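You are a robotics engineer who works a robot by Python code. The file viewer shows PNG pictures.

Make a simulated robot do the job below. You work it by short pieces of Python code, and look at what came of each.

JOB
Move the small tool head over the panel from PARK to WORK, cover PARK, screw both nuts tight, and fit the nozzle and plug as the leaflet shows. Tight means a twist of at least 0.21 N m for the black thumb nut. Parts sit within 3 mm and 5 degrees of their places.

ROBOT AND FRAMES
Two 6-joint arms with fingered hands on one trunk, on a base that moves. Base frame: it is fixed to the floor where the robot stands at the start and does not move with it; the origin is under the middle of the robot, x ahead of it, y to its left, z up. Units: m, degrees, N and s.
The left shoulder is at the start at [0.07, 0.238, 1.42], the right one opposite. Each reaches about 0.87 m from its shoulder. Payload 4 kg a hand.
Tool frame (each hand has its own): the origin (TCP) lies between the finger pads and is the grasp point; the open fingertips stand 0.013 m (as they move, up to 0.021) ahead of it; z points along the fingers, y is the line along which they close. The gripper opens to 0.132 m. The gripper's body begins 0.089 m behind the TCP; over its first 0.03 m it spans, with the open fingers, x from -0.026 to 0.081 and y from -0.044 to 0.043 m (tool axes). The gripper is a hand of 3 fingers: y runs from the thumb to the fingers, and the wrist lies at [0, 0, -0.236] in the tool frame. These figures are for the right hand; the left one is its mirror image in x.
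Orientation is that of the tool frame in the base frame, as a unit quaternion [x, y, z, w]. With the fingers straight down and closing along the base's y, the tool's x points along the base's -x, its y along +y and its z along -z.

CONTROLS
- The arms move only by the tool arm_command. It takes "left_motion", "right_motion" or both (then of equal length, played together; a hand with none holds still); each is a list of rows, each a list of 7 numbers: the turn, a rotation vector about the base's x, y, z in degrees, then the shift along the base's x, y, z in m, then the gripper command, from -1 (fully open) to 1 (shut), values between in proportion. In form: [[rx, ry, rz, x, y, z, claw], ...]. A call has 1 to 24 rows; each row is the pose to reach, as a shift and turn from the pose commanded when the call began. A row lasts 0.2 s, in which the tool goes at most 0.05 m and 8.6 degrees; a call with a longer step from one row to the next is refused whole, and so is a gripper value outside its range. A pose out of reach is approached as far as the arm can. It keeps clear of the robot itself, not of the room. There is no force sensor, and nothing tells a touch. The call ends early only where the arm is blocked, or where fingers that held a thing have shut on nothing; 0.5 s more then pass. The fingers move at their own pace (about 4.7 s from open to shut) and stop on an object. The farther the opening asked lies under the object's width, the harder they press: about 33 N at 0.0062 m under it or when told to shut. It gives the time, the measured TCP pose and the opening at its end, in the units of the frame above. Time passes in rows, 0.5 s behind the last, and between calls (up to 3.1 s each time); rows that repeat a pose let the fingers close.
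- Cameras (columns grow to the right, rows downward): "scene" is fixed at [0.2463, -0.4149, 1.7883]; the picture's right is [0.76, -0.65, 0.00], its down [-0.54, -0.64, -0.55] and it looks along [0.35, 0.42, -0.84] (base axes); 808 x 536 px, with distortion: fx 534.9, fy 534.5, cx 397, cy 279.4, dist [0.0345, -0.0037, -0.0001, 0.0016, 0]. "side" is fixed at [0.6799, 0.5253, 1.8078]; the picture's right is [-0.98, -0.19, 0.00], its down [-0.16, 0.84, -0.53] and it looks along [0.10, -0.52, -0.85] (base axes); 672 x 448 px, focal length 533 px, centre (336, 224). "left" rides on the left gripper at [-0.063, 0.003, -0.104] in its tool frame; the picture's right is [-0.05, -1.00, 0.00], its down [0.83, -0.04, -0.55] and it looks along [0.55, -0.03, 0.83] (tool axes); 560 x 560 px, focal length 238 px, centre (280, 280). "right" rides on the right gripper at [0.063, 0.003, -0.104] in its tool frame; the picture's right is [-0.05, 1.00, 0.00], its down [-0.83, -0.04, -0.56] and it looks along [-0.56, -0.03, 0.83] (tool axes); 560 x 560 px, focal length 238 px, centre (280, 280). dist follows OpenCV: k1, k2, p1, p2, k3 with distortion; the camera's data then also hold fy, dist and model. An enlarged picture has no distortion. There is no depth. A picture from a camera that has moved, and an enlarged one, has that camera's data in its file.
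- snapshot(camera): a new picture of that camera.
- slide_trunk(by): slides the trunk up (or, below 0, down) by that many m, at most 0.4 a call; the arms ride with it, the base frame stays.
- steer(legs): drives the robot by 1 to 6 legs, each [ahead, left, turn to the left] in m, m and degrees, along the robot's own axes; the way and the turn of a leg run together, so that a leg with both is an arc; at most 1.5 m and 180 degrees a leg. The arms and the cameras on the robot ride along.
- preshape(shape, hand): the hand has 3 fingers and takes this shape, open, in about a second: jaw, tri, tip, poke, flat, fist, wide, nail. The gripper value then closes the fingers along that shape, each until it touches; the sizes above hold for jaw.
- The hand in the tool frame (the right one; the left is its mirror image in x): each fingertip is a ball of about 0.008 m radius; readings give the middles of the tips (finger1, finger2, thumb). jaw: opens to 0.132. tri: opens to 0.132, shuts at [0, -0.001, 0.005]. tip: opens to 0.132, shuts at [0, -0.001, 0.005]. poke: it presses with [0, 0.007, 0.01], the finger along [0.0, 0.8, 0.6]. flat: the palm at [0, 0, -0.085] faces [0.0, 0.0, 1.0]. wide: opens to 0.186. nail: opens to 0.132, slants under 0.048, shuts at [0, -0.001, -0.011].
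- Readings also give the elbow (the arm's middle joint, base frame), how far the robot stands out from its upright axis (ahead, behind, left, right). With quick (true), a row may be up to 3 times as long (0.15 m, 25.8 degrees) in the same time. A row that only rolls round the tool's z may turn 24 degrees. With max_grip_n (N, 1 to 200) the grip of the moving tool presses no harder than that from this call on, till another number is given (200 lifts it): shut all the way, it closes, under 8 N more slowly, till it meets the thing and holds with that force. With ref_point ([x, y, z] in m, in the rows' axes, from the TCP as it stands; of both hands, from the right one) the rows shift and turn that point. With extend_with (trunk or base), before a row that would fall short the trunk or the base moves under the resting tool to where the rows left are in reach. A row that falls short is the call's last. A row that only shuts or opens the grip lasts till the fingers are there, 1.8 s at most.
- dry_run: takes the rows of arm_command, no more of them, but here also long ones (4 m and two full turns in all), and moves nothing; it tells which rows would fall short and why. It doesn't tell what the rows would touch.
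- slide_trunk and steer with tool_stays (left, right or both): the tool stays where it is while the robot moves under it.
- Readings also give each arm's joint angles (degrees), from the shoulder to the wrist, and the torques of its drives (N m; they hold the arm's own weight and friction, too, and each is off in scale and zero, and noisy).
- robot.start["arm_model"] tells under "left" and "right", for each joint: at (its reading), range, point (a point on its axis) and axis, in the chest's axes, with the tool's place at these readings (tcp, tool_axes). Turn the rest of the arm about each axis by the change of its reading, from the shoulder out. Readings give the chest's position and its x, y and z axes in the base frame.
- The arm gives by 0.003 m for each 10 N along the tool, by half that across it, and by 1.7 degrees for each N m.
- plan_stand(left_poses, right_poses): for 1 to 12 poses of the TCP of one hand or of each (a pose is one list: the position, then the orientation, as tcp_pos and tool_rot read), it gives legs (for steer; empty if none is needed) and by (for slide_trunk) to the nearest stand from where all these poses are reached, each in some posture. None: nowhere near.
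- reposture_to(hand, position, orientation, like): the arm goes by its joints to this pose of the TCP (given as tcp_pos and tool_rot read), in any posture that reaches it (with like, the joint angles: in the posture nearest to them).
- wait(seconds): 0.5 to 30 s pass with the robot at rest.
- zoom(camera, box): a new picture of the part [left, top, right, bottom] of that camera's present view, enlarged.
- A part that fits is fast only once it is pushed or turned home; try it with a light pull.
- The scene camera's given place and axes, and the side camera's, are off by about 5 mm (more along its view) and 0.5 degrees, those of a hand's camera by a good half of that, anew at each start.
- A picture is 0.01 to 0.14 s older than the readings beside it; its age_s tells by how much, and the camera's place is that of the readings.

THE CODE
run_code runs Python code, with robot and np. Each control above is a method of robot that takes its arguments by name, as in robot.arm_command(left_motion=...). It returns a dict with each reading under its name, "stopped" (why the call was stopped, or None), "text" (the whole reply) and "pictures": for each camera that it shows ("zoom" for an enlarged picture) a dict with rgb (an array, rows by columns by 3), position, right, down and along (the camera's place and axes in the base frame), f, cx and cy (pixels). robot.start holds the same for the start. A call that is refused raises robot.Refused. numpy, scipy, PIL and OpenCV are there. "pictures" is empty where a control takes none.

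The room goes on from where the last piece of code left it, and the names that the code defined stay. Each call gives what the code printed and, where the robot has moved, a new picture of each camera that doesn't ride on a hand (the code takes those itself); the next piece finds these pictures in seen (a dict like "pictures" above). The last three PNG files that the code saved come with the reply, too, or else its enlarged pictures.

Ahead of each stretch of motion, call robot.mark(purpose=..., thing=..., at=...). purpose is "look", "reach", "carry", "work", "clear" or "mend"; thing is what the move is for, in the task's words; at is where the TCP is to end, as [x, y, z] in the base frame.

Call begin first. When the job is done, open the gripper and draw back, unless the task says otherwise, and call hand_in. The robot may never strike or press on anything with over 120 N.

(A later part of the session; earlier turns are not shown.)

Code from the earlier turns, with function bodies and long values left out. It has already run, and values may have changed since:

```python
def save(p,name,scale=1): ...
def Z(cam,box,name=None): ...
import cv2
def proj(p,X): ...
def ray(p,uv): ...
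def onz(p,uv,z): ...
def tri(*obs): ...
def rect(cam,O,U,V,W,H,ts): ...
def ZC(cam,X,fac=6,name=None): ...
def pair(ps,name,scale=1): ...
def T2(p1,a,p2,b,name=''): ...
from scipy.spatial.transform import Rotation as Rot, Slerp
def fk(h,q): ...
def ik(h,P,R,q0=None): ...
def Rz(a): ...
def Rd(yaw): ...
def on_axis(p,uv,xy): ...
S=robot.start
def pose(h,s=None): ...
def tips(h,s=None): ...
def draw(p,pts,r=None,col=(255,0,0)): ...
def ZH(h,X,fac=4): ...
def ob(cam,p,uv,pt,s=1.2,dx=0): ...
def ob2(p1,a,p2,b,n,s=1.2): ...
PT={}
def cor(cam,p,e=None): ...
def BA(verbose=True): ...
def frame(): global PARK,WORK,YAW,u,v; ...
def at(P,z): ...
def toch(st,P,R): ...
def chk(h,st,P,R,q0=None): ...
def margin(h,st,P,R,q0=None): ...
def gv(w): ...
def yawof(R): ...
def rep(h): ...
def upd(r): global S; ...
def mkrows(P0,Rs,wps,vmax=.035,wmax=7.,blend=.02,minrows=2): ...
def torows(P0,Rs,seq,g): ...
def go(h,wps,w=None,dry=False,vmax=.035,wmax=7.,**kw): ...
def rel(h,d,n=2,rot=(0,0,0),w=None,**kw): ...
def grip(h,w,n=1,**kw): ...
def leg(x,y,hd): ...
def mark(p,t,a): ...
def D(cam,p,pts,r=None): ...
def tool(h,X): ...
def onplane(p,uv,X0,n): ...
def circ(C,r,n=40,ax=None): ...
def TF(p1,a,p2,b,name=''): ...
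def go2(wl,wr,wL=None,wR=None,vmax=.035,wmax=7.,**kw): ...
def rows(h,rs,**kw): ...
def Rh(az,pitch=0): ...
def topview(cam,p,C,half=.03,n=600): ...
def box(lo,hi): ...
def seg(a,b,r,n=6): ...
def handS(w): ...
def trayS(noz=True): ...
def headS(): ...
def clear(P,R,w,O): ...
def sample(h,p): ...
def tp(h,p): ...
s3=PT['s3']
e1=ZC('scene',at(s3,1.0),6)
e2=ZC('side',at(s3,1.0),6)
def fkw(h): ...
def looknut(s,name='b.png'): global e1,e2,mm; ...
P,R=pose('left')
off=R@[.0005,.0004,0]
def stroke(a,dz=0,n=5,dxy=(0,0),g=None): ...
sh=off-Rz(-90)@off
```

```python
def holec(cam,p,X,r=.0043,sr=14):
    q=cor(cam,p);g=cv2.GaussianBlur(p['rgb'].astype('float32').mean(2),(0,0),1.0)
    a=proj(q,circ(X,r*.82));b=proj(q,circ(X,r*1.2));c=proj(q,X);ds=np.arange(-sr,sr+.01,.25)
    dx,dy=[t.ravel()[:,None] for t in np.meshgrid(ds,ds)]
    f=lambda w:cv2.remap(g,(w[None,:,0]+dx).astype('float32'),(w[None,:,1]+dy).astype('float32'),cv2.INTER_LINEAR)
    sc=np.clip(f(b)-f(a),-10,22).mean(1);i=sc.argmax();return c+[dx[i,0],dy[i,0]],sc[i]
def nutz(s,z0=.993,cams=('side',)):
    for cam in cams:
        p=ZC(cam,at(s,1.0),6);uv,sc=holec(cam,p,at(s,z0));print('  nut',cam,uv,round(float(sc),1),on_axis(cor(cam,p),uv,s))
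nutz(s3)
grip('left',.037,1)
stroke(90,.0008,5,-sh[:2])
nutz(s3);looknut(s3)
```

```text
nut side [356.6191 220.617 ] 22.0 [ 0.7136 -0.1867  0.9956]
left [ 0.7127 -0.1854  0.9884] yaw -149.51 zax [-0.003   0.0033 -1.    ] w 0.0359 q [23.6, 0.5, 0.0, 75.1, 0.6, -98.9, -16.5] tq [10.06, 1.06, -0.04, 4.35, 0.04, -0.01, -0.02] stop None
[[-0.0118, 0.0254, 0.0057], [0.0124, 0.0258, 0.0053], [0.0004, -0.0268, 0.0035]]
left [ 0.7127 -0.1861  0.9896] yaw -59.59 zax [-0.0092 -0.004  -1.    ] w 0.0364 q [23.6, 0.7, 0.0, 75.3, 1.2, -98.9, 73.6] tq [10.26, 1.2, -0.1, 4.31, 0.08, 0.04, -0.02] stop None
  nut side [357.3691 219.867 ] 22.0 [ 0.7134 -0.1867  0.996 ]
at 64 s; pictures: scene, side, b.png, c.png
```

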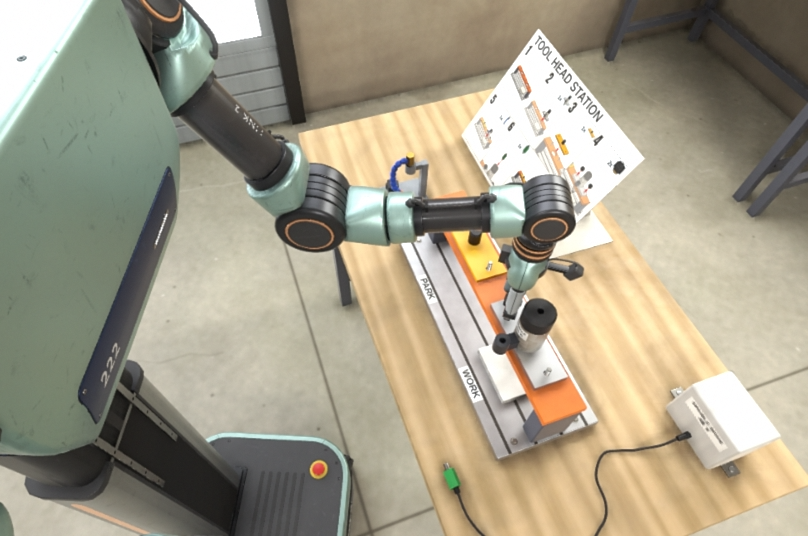

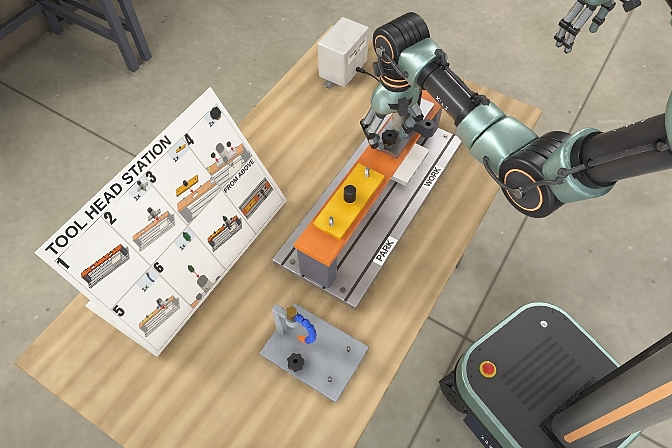

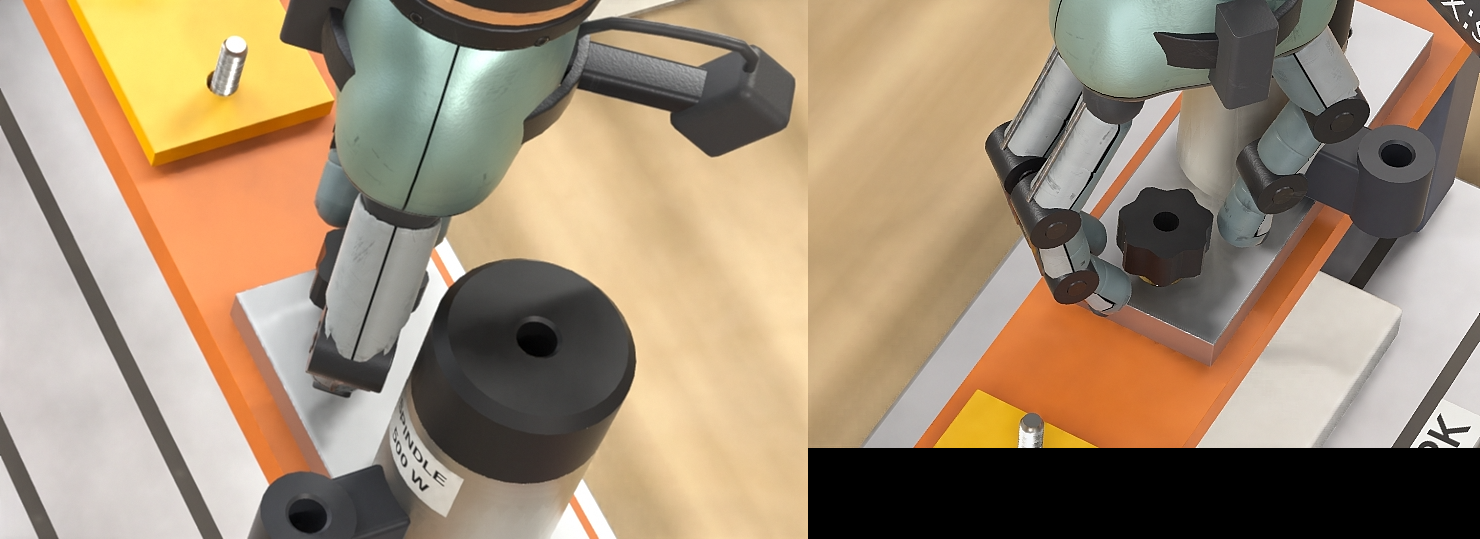

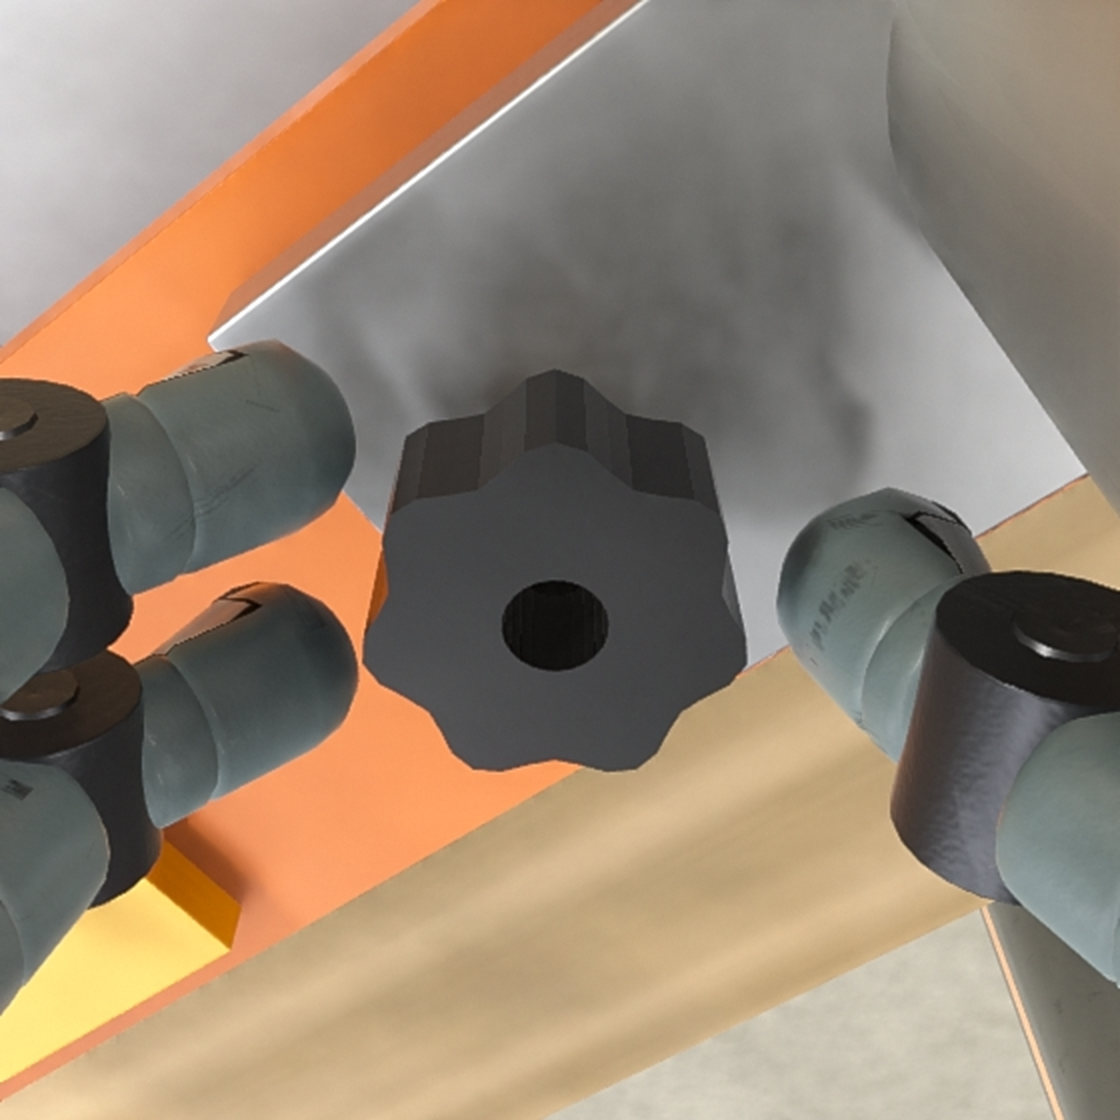

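```python
def nutang(zt=-.0045,show=None):
    p=ZH('left',(280,262),3);q=tp('left',p);g=cv2.GaussianBlur(p['rgb'].astype('float32').mean(2),(0,0),1.0)
    def smp(X):
        w=proj(q,X).astype('float32');return cv2.remap(g,w[...,0],w[...,1],cv2.INTER_LINEAR)
    th=np.linspace(0,2*np.pi,140,endpoint=False);E=np.stack([np.cos(th),np.sin(th),0*th],-1)
    ds=np.arange(-.004,.0041,.0001);C=np.array([[a,b,zt] for a in ds for b in ds])
    c=C[np.clip(smp(C[:,None]+E*.0047)-smp(C[:,None]+E*.004),-10,40).mean(1).argmax()]
    A=np.arange(0,360/7,.25);r=(.01475+.00125*np.cos(7*(th[None]-np.radians(A)[:,None])))[...,None]
    sc=np.clip(abs(smp(c+E*(r+.0004))-smp(c+E*(r-.0004))),0,15).mean(1)-np.clip(abs(smp(c+E*(r-.0004))-smp(c+E*(r-.0015))),0,15).mean(1)
    if show: save(draw(q,c+E*r[sc.argmax()]),show,2)
    return A[sc.argmax()],c
def wrap7(a): return (a+180/7)%(360/7)-180/7
def cycle(s,N=12,ang=90,dz=-.0003,cams=('side',)):
    grip('left',0,1,max_grip_n=N);a0,c=nutang()
    stroke(-ang,dz,5);a1,c1=nutang(show='c.png');t=S['left_joint torques'][6]
    print('  ==> slip',wrap7(a1-a0),'ang',a0,'tq7',t,c,c1)
    return wrap7(a1-a0),t
def back(s,ang=90,cams=('side',),**kw):
    grip('left',.037,1);stroke(ang,0,5,**kw);nutz(s,cams=cams);print('  free',nutang())
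print(nutang(show='a.png'))
for i in range(3):
    sl,t=cycle(s3)
    if abs(sl)>4 or abs(t+.03)>.13: break
    back(s3)
```

```text
(np.float64(22.75), array([-0.0002,  0.0008, -0.0045]))
left [ 0.7122 -0.1865  0.9896] yaw -59.59 zax [-0.0092 -0.004  -1.    ] w 0.0228 q [23.6, 0.7, 0.0, 75.3, 1.2, -98.9, 73.4] tq [9.93, 1.08, -0.1, 4.58, -0.28, 0.14, -0.02] stop None
[[-0.012, 0.0195, 0.0043], [0.0121, 0.0183, 0.0053], [-0.0001, -0.0196, 0.0033]]
left [ 0.7115 -0.1837  0.9869] yaw -149.87 zax [-0.0007  0.0102 -0.9999] w 0.0229 q [23.8, 0.3, 0.0, 74.9, -0.1, -99.0, -16.9] tq [10.57, -2.74, 0.13, 4.3, 0.98, 0.13, -0.13] stop None
  ==> slip -2.25 ang 23.0 tq7 -0.13 [ 0.0002  0.0013 -0.0045] [ 0.0004  0.0011 -0.0045]
left [ 0.7119 -0.1868  0.9874] yaw -149.62 zax [-0.004   0.0072 -1.    ] w 0.0361 q [23.9, 0.2, 0.0, 74.8, 0.0, -99.0, -16.6] tq [10.03, 0.89, -0.15, 4.34, 0.05, -0.02, 0.01] stop None
[[-0.0126, 0.0264, 0.0052], [0.0116, 0.0267, 0.0059], [0.0003, -0.0283, 0.0043]]
left [ 0.7129 -0.1851  0.9881] yaw -59.59 zax [-0.0082 -0.0022 -1.    ] w 0.036 q [23.7, 0.6, 0.0, 75.0, 0.9, -98.8, 73.6] tq [9.73, -0.17, -0.04, 4.63, -0.07, -0.07, 0.01] stop None
  nut side [357.1191 220.867 ] 22.0 [ 0.7135 -0.1867  0.9955]
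  free (np.float64(8.0), array([ 0.0001,  0.0002, -0.0045]))
left [ 0.7115 -0.1855  0.9874] yaw -59.75 zax [-0.0065 -0.0032 -1.    ] w 0.0244 q [23.6, 0.5, 0.0, 75.1, 0.8, -98.8, 73.3] tq [10.42, 0.99, 0.05, 4.84, -0.2, 0.06, -0.01] stop None
[[-0.0118, 0.0194, 0.0039], [0.0115, 0.0194, 0.0052], [0.0004, -0.0201, 0.0041]]
left [ 0.7137 -0.1848  0.9879] yaw -149.98 zax [-0.003   0.0033 -1.    ] w 0.0244 q [23.6, 0.5, 0.0, 75.1, 0.3, -98.8, -16.9] tq [10.96, -1.16, -0.04, 5.32, 0.79, 0.13, -0.09] stop None
  ==> slip -1.0 ang 7.75 tq7 -0.09 [ 0.0006  0.0009 -0.0045] [ 0.0006  0.0008 -0.0045]
left [ 0.7134 -0.1854  0.9881] yaw -149.73 zax [-0.003   0.0033 -1.    ] w 0.0361 q [23.7, 0.4, 0.0, 75.2, 0.3, -98.9, -16.6] tq [9.71, 1.12, -0.09, 4.41, -0.01, -0.04, -0.01] stop None
[[-0.0122, 0.0261, 0.005], [0.0127, 0.0251, 0.0054], [0.0, -0.0269, 0.003]]
left [ 0.7132 -0.1857  0.9878] yaw -59.59 zax [-0.0099 -0.0012 -1.    ] w 0.0362 q [23.8, 0.6, 0.0, 75.0, 1.1, -98.9, 73.5] tq [10.25, 1.16, -0.03, 4.2, 0.0, 0.02, -0.06] stop None
  nut side [357.3691 221.117 ] 22.0 [ 0.7134 -0.1867  0.9954]
  free (np.float64(44.5), array([ 0.0003,  0.0008, -0.0045]))
left [ 0.7129 -0.1859  0.9876] yaw -60.00 zax [-0.0089  0.0005 -1.    ] w 0.0234 q [23.7, 0.6, 0.0, 74.9, 1.0, -98.9, 73.2] tq [10.25, 0.78, -0.05, 4.71, -0.16, 0.09, -0.02] stop None
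[[-0.0123, 0.0209, 0.0044], [0.0124, 0.0199, 0.0051], [0.0004, -0.0203, 0.0042]]
left [ 0.7127 -0.1854  0.988 ] yaw -149.73 zax [-0.0002  0.0082 -1.    ] w 0.0234 q [23.6, 0.4, 0.0, 75.0, 0.1, -98.7, -16.8] tq [10.43, -1.62, -0.01, 4.29, 0.77, 0.13, -0.08] stop None
  ==> slip -1.0 ang 45.0 tq7 -0.08 [ 0.0006  0.0011 -0.0045] [ 0.0007  0.0009 -0.0045]
left [ 0.7125 -0.1864  0.9872] yaw -149.62 zax [-0.001   0.0039 -1.    ] w 0.0358 q [23.7, 0.3, 0.0, 75.0, 0.1, -98.7, -16.6] tq [9.64, 0.86, 0.02, 4.53, 0.0, -0.02, 0.0] stop None
[[-0.0121, 0.0255, 0.005], [0.0117, 0.0261, 0.0053], [-0.0002, -0.0269, 0.0037]]
left [ 0.7124 -0.1865  0.9875] yaw -59.75 zax [-0.0047 -0.0042 -1.    ] w 0.0359 q [23.6, 0.6, 0.0, 75.2, 0.9, -98.7, 73.4] tq [9.84, 1.19, -0.07, 4.18, 0.09, 0.05, 0.0] stop None
  nut side [356.1191 221.867 ] 22.0 [ 0.7137 -0.1867  0.9949]
  free (np.float64(31.25), array([-0.0002,  0.0008, -0.0045]))
at 80 s; pictures: scene, side, a.png, c.png
```

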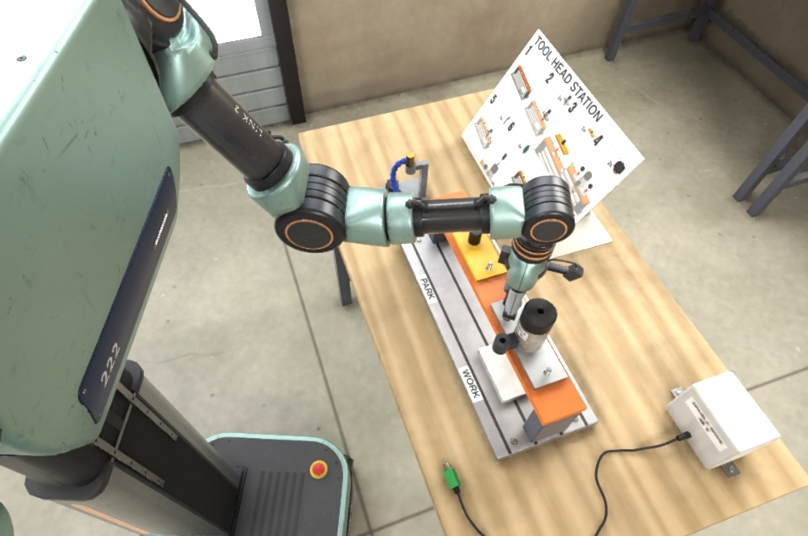

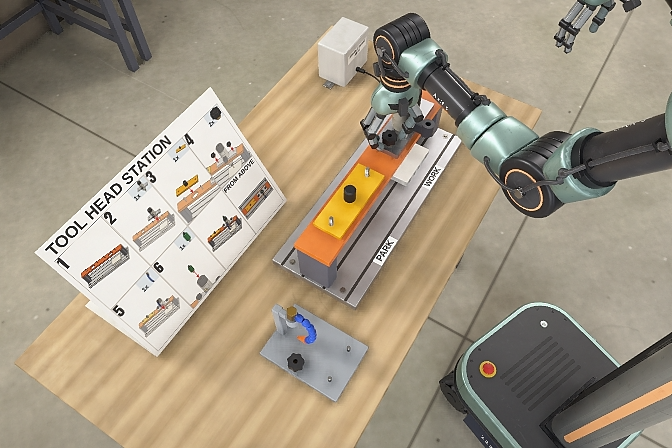

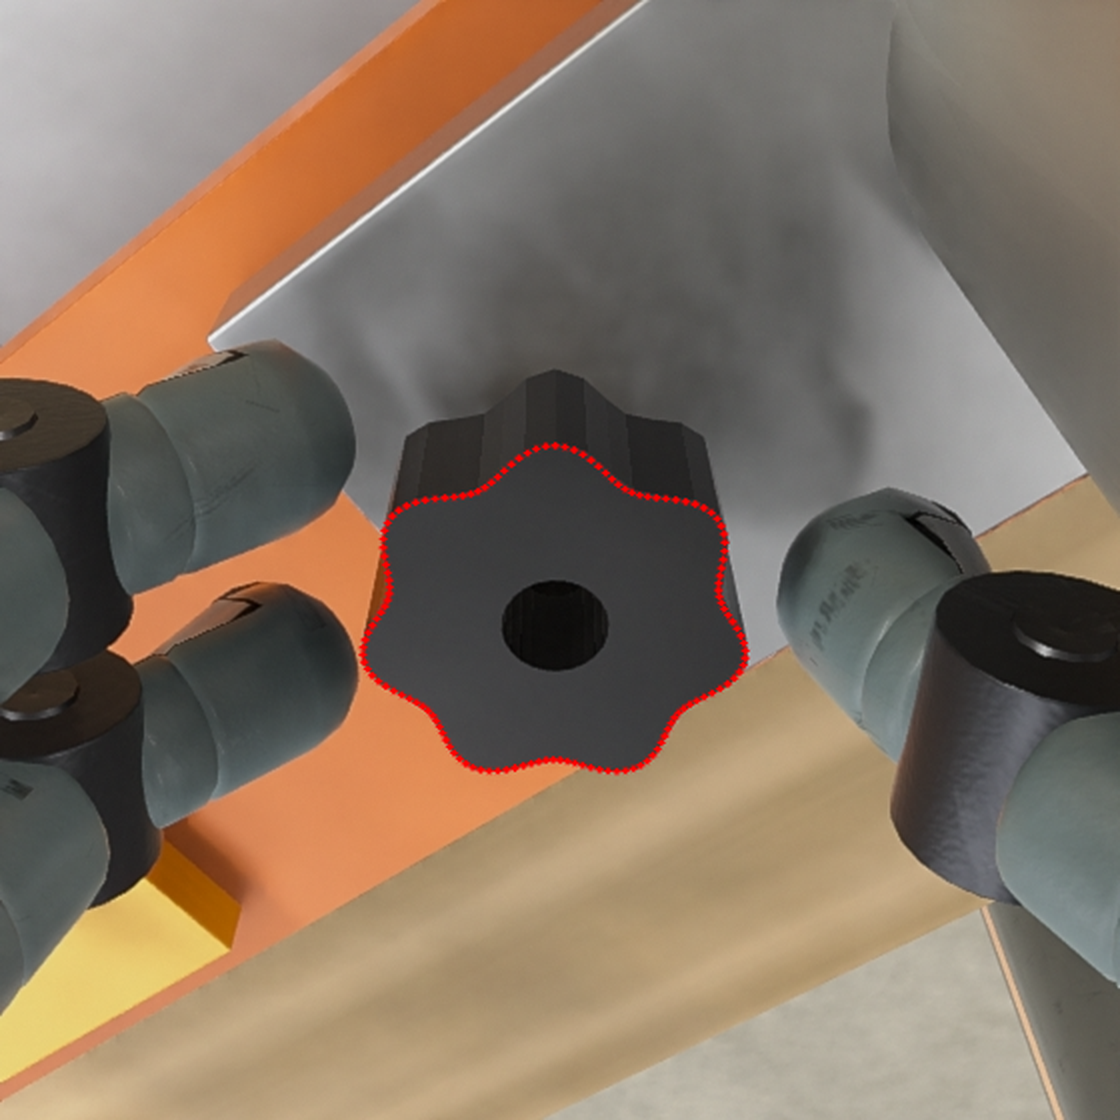

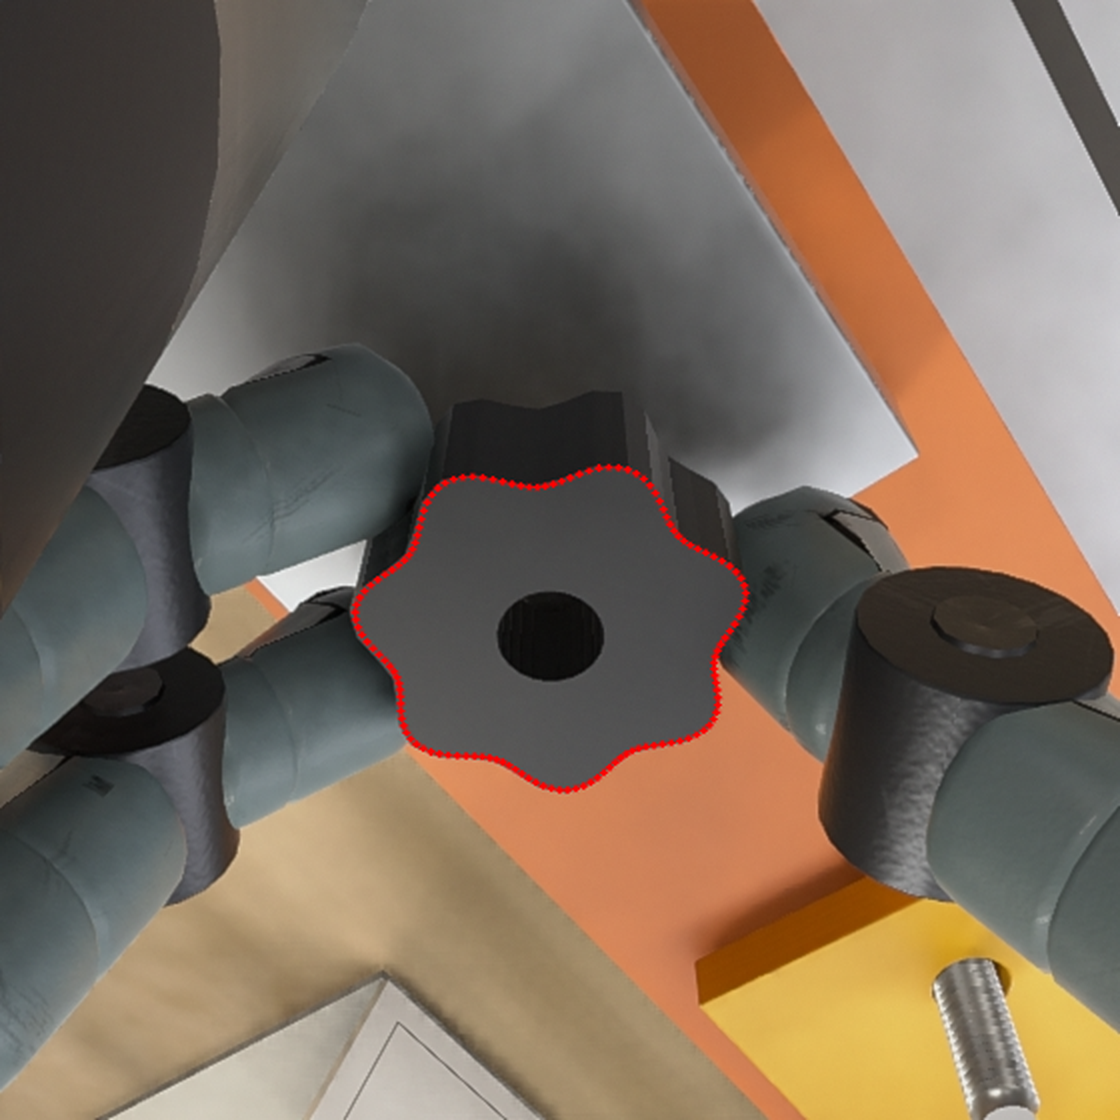

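```python
def cycle(s,N=12,ang=90,dz=-.0003):
    global SH
    grip('left',0,1,max_grip_n=N);a0,c=nutang()
    P,R=pose('left');off=R@[.0008,.0008,0];SH=off-Rz(-ang)@off
    stroke(-ang,dz,5,SH[:2]);a1,c1=nutang(show='c.png');t=S['left_joint torques'][6]
    LOG.append('slip %.1f ang %.1f tq7 %.2f tq %s c %s'%(wrap7(a1-a0),a0,t,S['left_joint torques'],c1))
    return wrap7(a1-a0),t
def nutz(s,z0=.993,cams=('side',)):
    for cam in cams:
        p=ZC(cam,at(s,1.0),6);uv,sc=holec(cam,p,at(s,z0));LOG.append('  nut %s %s %.0f %s'%(cam,uv,sc,on_axis(cor(cam,p),uv,s)))
def back(s,ang=90,cams=('side',),dz=0,dxy=np.zeros(2)):
    grip('left',.037,1);stroke(ang,dz,5,-SH[:2]+dxy);nutz(s,cams=cams);LOG.append('  free %s %s'%(nutang(),pose('left')[0]))
import io,contextlib
quiet=lambda:contextlib.redirect_stdout(io.StringIO())
LOG=[]
try:
  with quiet():
    for i in range(6):
        sl,t=cycle(s3)
        if abs(sl)>4 or abs(t+.03)>.14 or S['stopped']: break
        back(s3,dz=.0005 if i<3 else .0001)
except robot.Refused as ex: print(ex)
print('\n'.join(LOG));rep('left')
```

```text
slip -1.2 ang 30.8 tq7 -0.04 tq [8.58, -1.15, -0.17, 4.29, 0.79, -0.38, -0.04] c [ 0.0007  0.0012 -0.0045]
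  nut side [357.1191 222.367 ] 22 [ 0.7134 -0.1867  0.9947]
  free (np.float64(17.25), array([-0.0004,  0.0007, -0.0045])) [ 0.7124 -0.1861  0.9887]
slip -0.5 ang 16.8 tq7 -0.08 tq [8.33, -1.2, -0.06, 4.09, 0.97, -0.63, -0.08] c [ 0.0007  0.0007 -0.0045]
  nut side [356.3691 223.117 ] 22 [ 0.7136 -0.1867  0.9943]
  free (np.float64(2.25), array([-0.0003,  0.0005, -0.0045])) [ 0.7125 -0.1858  0.9876]
slip 0.2 ang 2.8 tq7 -0.11 tq [8.94, -1.08, -0.02, 3.75, 0.45, -0.41, -0.11] c [ 0.0002  0.0008 -0.0045]
  nut side [356.3691 223.617 ] 22 [ 0.7136 -0.1867  0.9941]
  free (np.float64(41.0), array([-0.0007,  0.0011, -0.0045])) [ 0.7118 -0.1859  0.989 ]
slip -0.8 ang 42.2 tq7 -0.06 tq [9.06, -1.54, -0.02, 4.11, 0.65, -0.31, -0.06] c [-0.0004  0.0012 -0.0045]
  nut side [356.1191 224.367 ] 22 [ 0.7137 -0.1867  0.9937]
  free (np.float64(27.75), array([-0.0007,  0.0009, -0.0045])) [ 0.7109 -0.1856  0.9887]
slip -2.0 ang 27.8 tq7 -0.08 tq [8.05, -1.35, -0.1, 3.95, 0.65, -0.63, -0.08] c [-0.0002  0.0012 -0.0045]
  nut side [356.1191 225.117 ] 22 [ 0.7136 -0.1867  0.9933]
  free (np.float64(15.25), array([-0.0007,  0.0007, -0.0045])) [ 0.7122 -0.1865  0.9891]
slip -1.0 ang 15.5 tq7 -0.05 tq [8.27, -1.27, 0.02, 4.05, 0.54, -0.65, -0.05] c [-0.0003  0.0011 -0.0045]
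  nut side [355.6191 225.867 ] 22 [ 0.7138 -0.1867  0.9929]
  free (np.float64(51.0), array([-0.0008,  0.0008, -0.0045])) [ 0.712  -0.1871  0.9877]
left [ 0.712  -0.1871  0.9877] yaw -59.75 zax [-0.004  -0.0069 -1.    ] w 0.0376 q [23.4, 0.6, 0.0, 75.5, 1.0, -98.6, 73.4] tq [10.27, 0.14, -0.07, 4.15, 0.07, -0.05, 0.02] stop None
at 113 s; pictures: scene, side, c.png
```

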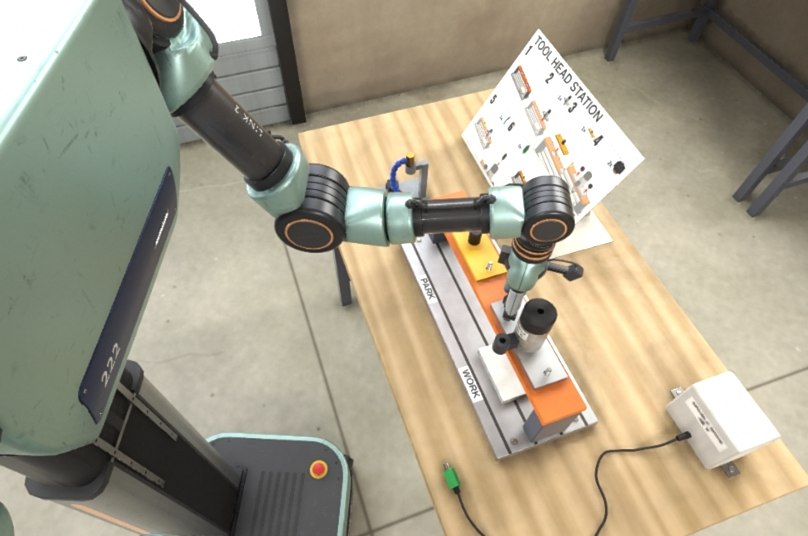

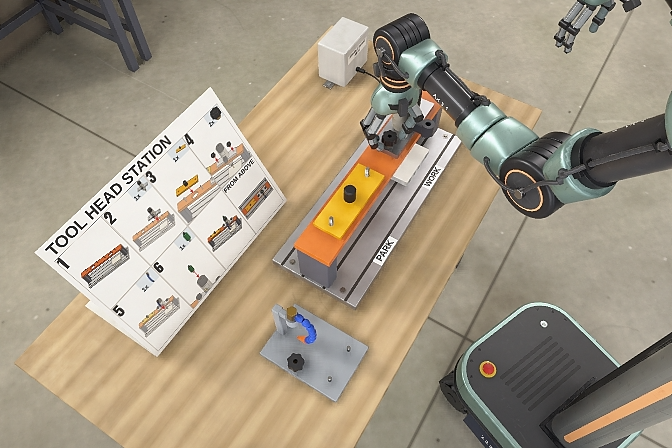

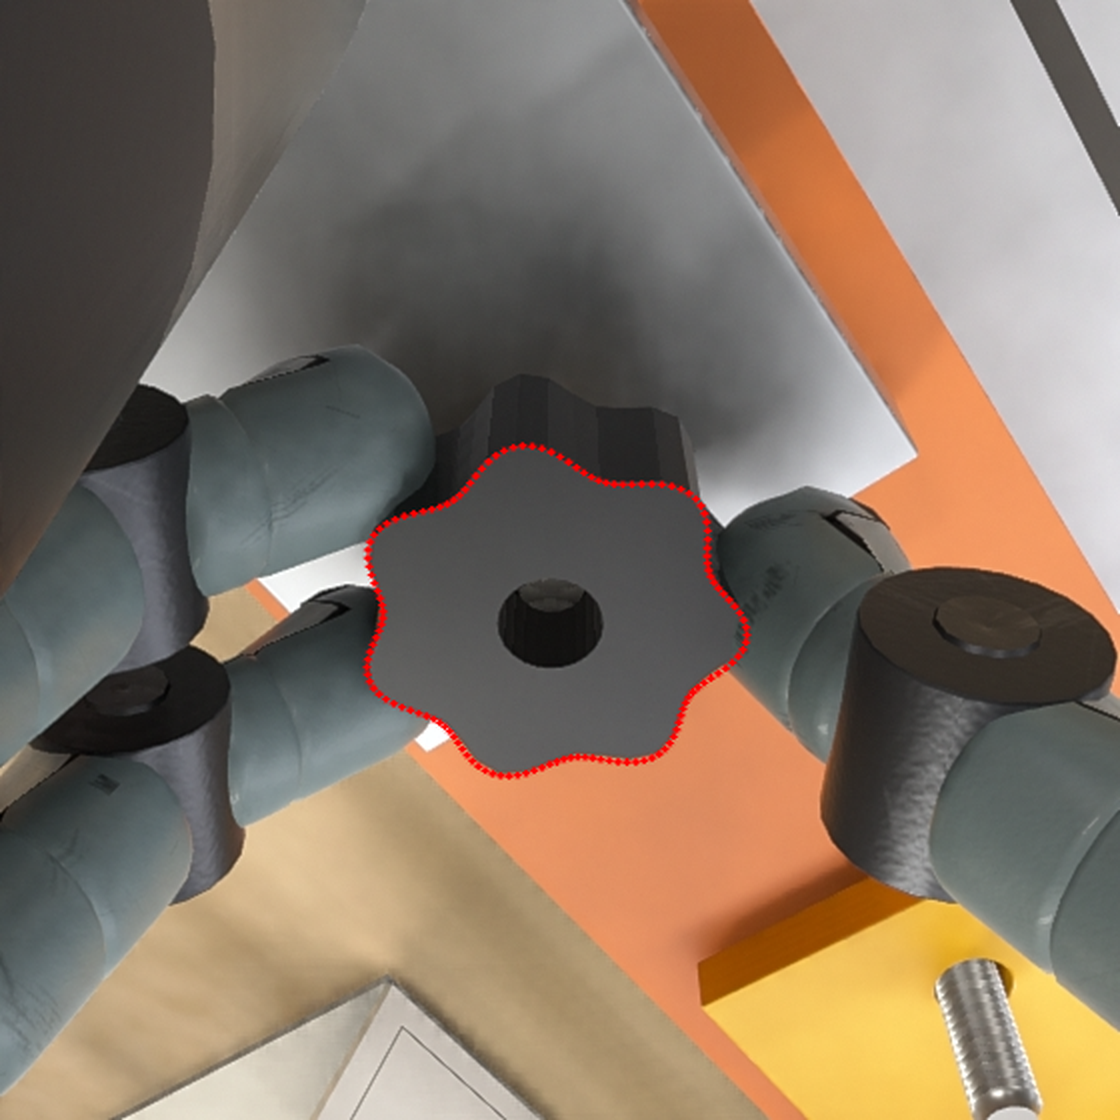

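```python
def cycle(s,N=12,ang=90,dz=-.0003):
    global SH
    grip('left',0,1,max_grip_n=N);a0,c=nutang()
    P,R=pose('left');off=R@[.0003,.0004,0];SH=off-Rz(-ang)@off
    stroke(-ang,dz,5,SH[:2]);a1,c1=nutang(show='c.png');t=S['left_joint torques'][6]
    LOG.append('slip %.1f ang %.1f tq7 %.2f tq %s c %s yaw %.1f'%(wrap7(a1-a0),a0,t,S['left_joint torques'],c1,yawof(pose('left')[1])))
    return wrap7(a1-a0),t
LOG=[]
with quiet():
    for i in range(7):
        sl,t=cycle(s3)
        if abs(sl)>4 or abs(t+.03)>.14 or S['stopped']: break
        back(s3,dz=.0002)
print('\n'.join(LOG));rep('left')
```

```text
slip 1.8 ang 0.0 tq7 -0.06 tq [9.36, -0.76, 0.22, 4.09, 0.82, -0.37, -0.06] c [-0.0002  0.0008 -0.0045] yaw -149.7
  nut side [356.1191 226.367 ] 22 [ 0.7136 -0.1867  0.9927]
  free (np.float64(37.75), array([-0.0009,  0.0009, -0.0045])) [ 0.7129 -0.187   0.9874]
slip -0.2 ang 39.5 tq7 -0.01 tq [8.91, -1.65, -0.05, 4.33, 0.62, -0.3, -0.01] c [-0.0006  0.0012 -0.0045] yaw -150.1
  nut side [355.3691 227.367 ] 22 [ 0.7138 -0.1867  0.9922]
  free (np.float64(27.25), array([-0.0013,  0.0009, -0.0045])) [ 0.7113 -0.186   0.9876]
slip -0.8 ang 26.2 tq7 -0.09 tq [9.29, -1.29, 0.09, 4.15, 0.68, -0.28, -0.09] c [-0.0006  0.001  -0.0045] yaw -150.0
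  nut side [356.1191 227.867 ] 22 [ 0.7135 -0.1867  0.992 ]
  free (np.float64(10.0), array([-0.0013,  0.0007, -0.0045])) [ 0.7122 -0.1867  0.9886]
slip -3.0 ang 15.5 tq7 -0.10 tq [9.01, -1.71, 0.07, 4.18, 0.67, -0.28, -0.1] c [-0.0013  0.0013 -0.0045] yaw -149.9
  nut side [355.6191 228.617 ] 22 [ 0.7136 -0.1867  0.9916]
  free (np.float64(48.75), array([-0.0022,  0.0008, -0.0045])) [ 0.7133 -0.186   0.9882]
slip 0.2 ang 50.8 tq7 -0.08 tq [9.11, -1.29, 0.07, 4.41, 0.88, -0.25, -0.08] c [-0.0011  0.0011 -0.0045] yaw -149.9
  nut side [355.8691 228.867 ] 22 [ 0.7136 -0.1867  0.9915]
  free (np.float64(35.5), array([-0.0013,  0.0006, -0.0045])) [ 0.7124 -0.1858  0.9878]
slip -0.2 ang 38.8 tq7 -0.08 tq [8.88, -0.72, -0.06, 4.11, 0.64, -0.4, -0.08] c [-0.0007  0.0009 -0.0045] yaw -149.9
  nut side [356.6191 230.117 ] 22 [ 0.7133 -0.1867  0.9909]
  free (np.float64(22.75), array([-0.0014,  0.0012, -0.0045])) [ 0.7117 -0.1871  0.9862]
slip -8.2 ang 24.5 tq7 -0.28 tq [11.37, -1.96, 0.08, 4.79, 0.75, 0.04, -0.28] c [-0.0008  0.0017 -0.0045] yaw -149.3
left [ 0.7123 -0.1842  0.9857] yaw -149.26 zax [-0.0002  0.0082 -1.    ] w 0.0214 q [23.6, 0.3, 0.0, 75.0, 0.0, -98.7, -16.2] tq [11.37, -1.96, 0.08, 4.79, 0.75, 0.04, -0.28] stop None
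at 149 s; pictures: scene, side, c.png
```

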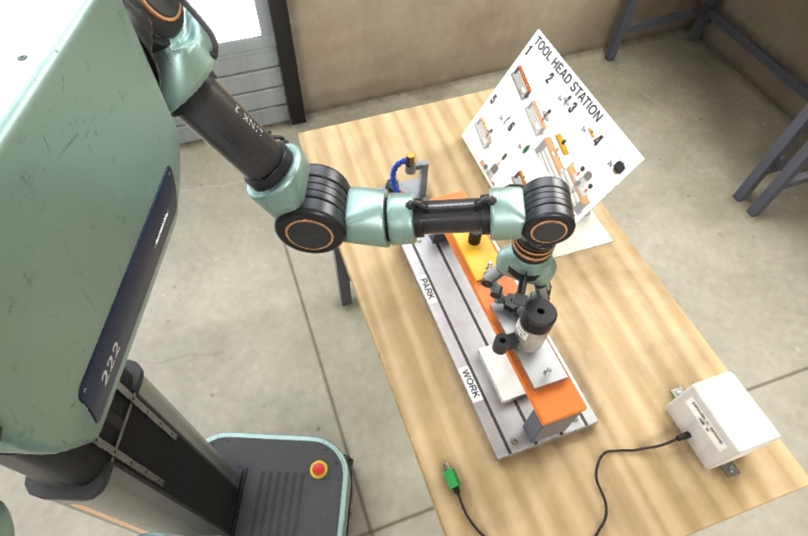

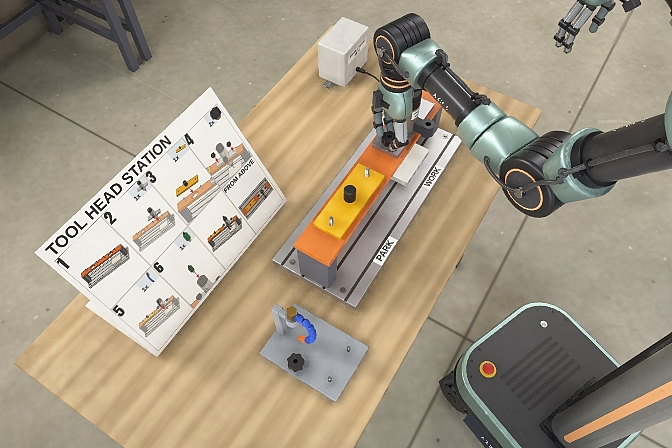

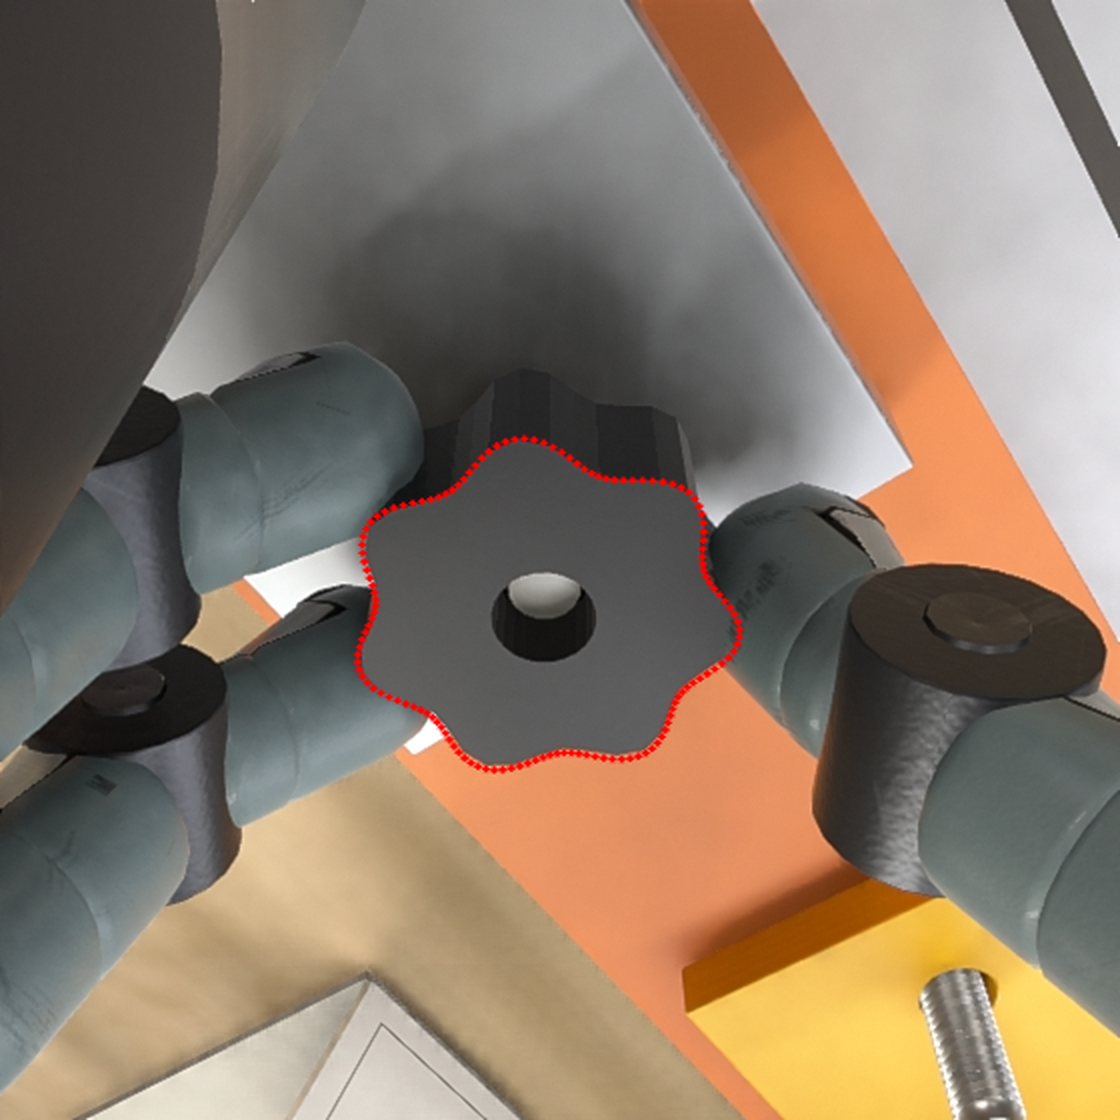

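```python
LOG=[]
grip('left',.037,1);stroke(45,.0003,3,-SH[:2]/2);nutz(s3);print(LOG,nutang(-.003))
grip('left',0,1,max_grip_n=26);a0,_=nutang(-.003);tot=0
for i in range(4):
    stroke(-8,0,1);tot+=8;a1,_=nutang(-.003,'c.png');t=S['left_joint torques'][6];print('==>',tot,'slip',wrap7(a1-a0),t)
    if t<-.38: break
```

```text
left [ 0.7115 -0.1863  0.9875] yaw -149.62 zax [-0.001   0.0039 -1.    ] w 0.0372 q [23.6, 0.3, 0.0, 75.0, 0.0, -98.8, -16.5] tq [9.61, 1.01, -0.03, 4.29, 0.02, -0.01, -0.01] stop None
[[-0.0123, 0.0275, 0.0046], [0.0115, 0.0263, 0.0041], [-0.0004, -0.0275, 0.0037]]
left [ 0.7118 -0.1864  0.9878] yaw -104.63 zax [-0.004   0.0019 -1.    ] w 0.0371 q [23.6, 0.4, 0.0, 75.1, 0.4, -98.7, 28.5] tq [10.14, 0.81, -0.09, 4.6, 0.11, -0.08, 0.0] stop None
['  nut side [355.6191 229.867 ] 22 [ 0.7136 -0.1867  0.9909]'] (np.float64(13.25), array([-0.0001,  0.0031, -0.003 ]))
left [ 0.7116 -0.185   0.986 ] yaw -104.79 zax [-0.0012  0.0016 -1.    ] w 0.0225 q [23.4, 0.4, 0.0, 75.2, 0.4, -98.6, 28.3] tq [10.03, 0.4, 0.02, 4.96, -0.12, 0.04, -0.03] stop None
[[-0.0122, 0.0188, 0.005], [0.0117, 0.0187, 0.0052], [0.0002, -0.0193, 0.0037]]
left [ 0.7119 -0.1846  0.9861] yaw -112.17 zax [-0.0022  0.0033 -1.    ] w 0.0224 q [23.4, 0.4, 0.0, 75.2, 0.3, -98.7, 20.9] tq [11.19, 0.31, -0.08, 5.0, 0.14, 0.14, -0.29] stop None
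==> 8 slip -22.92857142857143 -0.29
left [ 0.7113 -0.1851  0.9866] yaw -119.74 zax [-0.0003  0.0045 -1.    ] w 0.0224 q [23.4, 0.3, 0.0, 75.2, 0.1, -98.7, 13.4] tq [11.34, -1.68, 0.07, 5.18, 0.55, 0.14, -0.42] stop None
==> 16 slip -12.0 -0.42
at 154 s; pictures: scene, side, c.png
```

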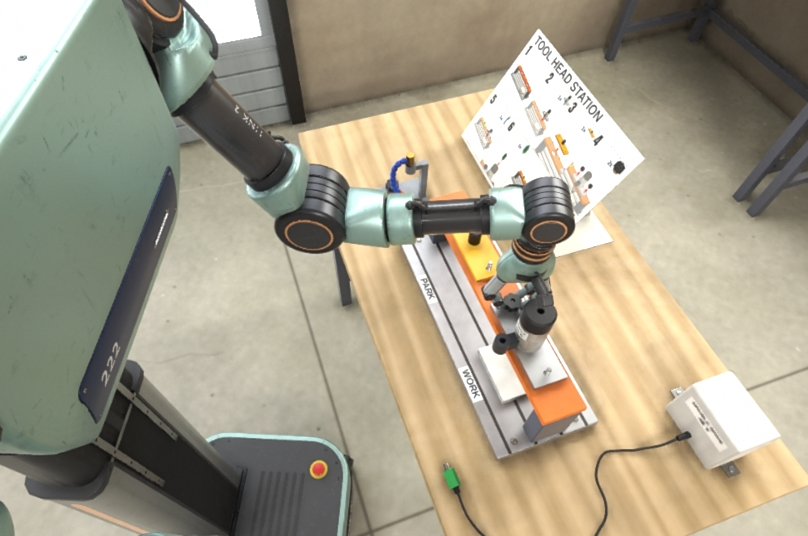

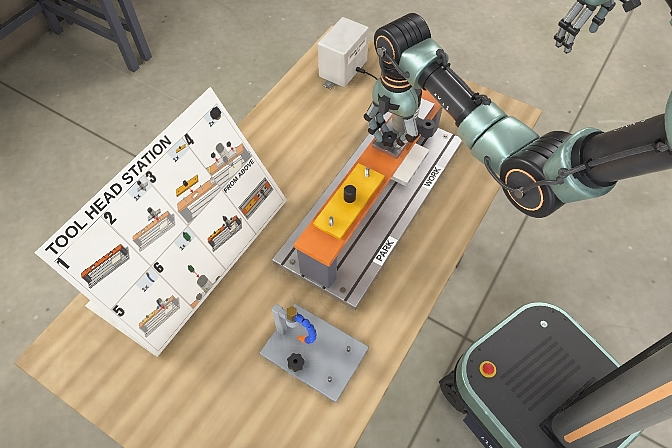

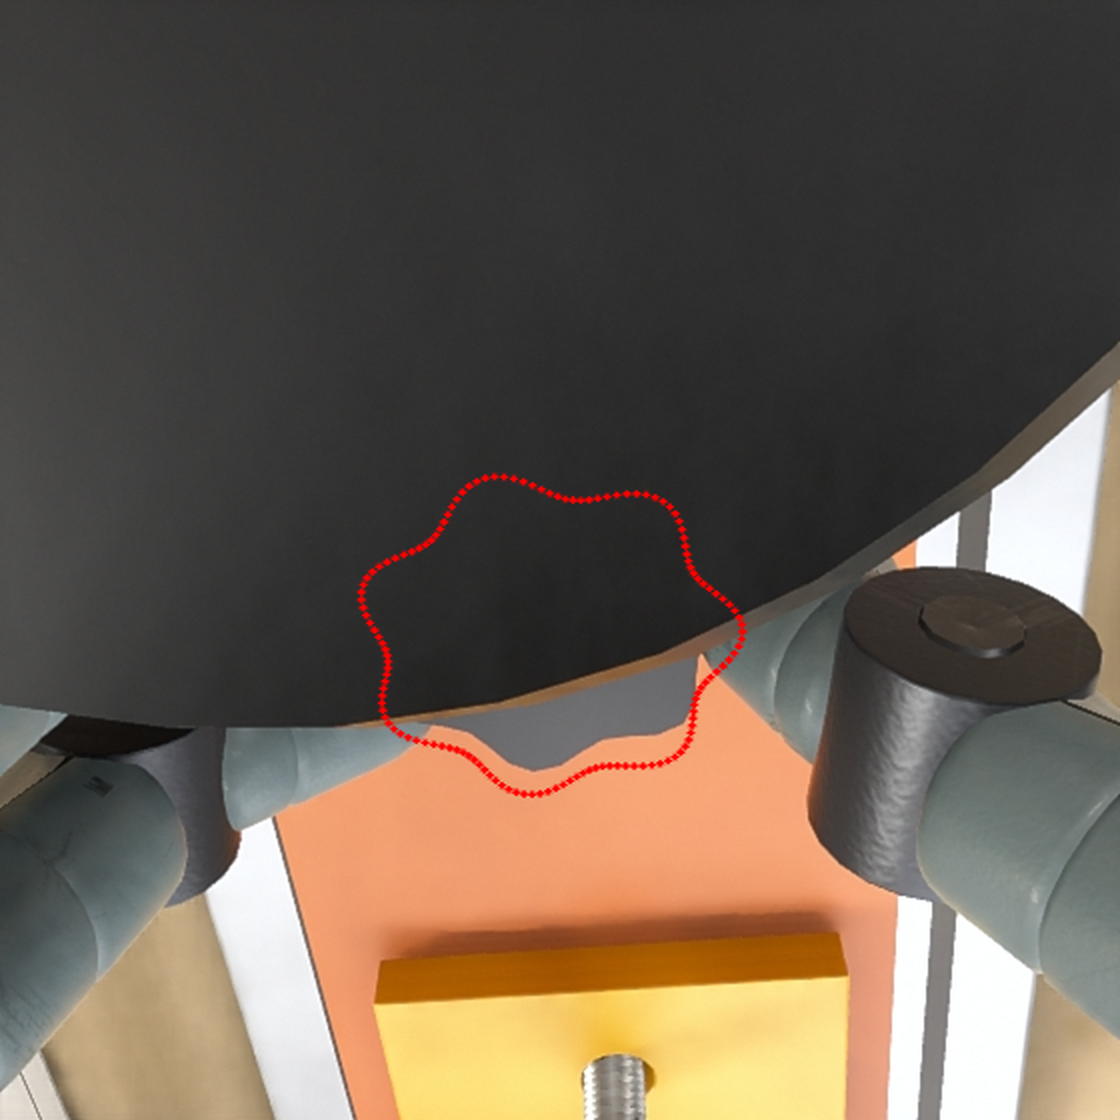

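```python
nB=PT['nutB'];b=S['robot x, y, heading'];st=[b[0],b[1],b[2],1.488]
def Ry(a): return Rot.from_euler('y',a,degrees=True).as_matrix()
def Rx(a): return Rot.from_euler('x',a,degrees=True).as_matrix()
O=trayS();qa=[-16,44,0,70,50,-60,150]
for psi in [45,55,62,70]:
  for ty in [6,10,14]:
    R=Rd(YAW+psi)@Ry(ty);G=at(nB,.845)-R@[0,0,.0045]
    c=min(clear(G-R[:,2]*d,R,.038,O) for d in np.arange(0,.14,.005))
    print(psi,ty,c,-R[:,2]@v,[(int(q[6]),round(e,4)) for q,e in[chk('left',st,G-R[:,2]*d,R,qa) for d in(0,.04,.1)]])
```

```text
45 6 (np.float64(-5.1), 49, 26) 0.07391278520356671 [(109, np.float64(0.0)), (119, np.float64(0.0)), (128, np.float64(0.0))]
45 10 (np.float64(-2.1), 48, 23) 0.12278780396897282 [(102, np.float64(0.0073)), (110, np.float64(0.0)), (120, np.float64(0.0))]
45 14 (np.float64(-2.1), 48, 20) 0.171064612896029 [(102, np.float64(0.0175)), (101, np.float64(0.0067)), (110, np.float64(0.0))]
55 6 (np.float64(-0.3), 48, 20) 0.08562470437208514 [(119, np.float64(0.0)), (129, np.float64(0.0)), (137, np.float64(0.0))]
55 10 (np.float64(0.8), 48, 20) 0.14224425972292404 [(111, np.float64(0.0064)), (120, np.float64(0.0)), (129, np.float64(0.0))]
55 14 (np.float64(2.4), 48, 20) 0.19817081533873585 [(110, np.float64(0.0162)), (109, np.float64(0.0053)), (120, np.float64(0.0))]
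62 6 (np.float64(2.9), 48, 20) 0.09229315502741738 [(126, np.float64(0.0)), (136, np.float64(0.0)), (144, np.float64(0.0))]
62 10 (np.float64(5.1), 48, 20) 0.1533222404753554 [(116, np.float64(0.0054)), (127, np.float64(0.0)), (136, np.float64(0.0))]
62 14 (np.float64(7.5), 48, 20) 0.2136043553795952 [(115, np.float64(0.0149)), (115, np.float64(0.0037)), (127, np.float64(0.0))]
70 6 (np.float64(4.4), 72, 39) 0.09822462559470485 [(134, np.float64(0.0)), (144, np.float64(0.0)), (152, np.float64(0.0))]
70 10 (np.float64(11.2), 72, 39) 0.16317591116653482 [(123, np.float64(0.0039)), (135, np.float64(0.0)), (144, np.float64(0.0))]
70 14 (np.float64(14.3), 48, 20) 0.22733222010154666 [(122, np.float64(0.0129)), (121, np.float64(0.0014)), (136, np.float64(0.0))]
at 154 s; pictures: none, as the robot has not moved
```

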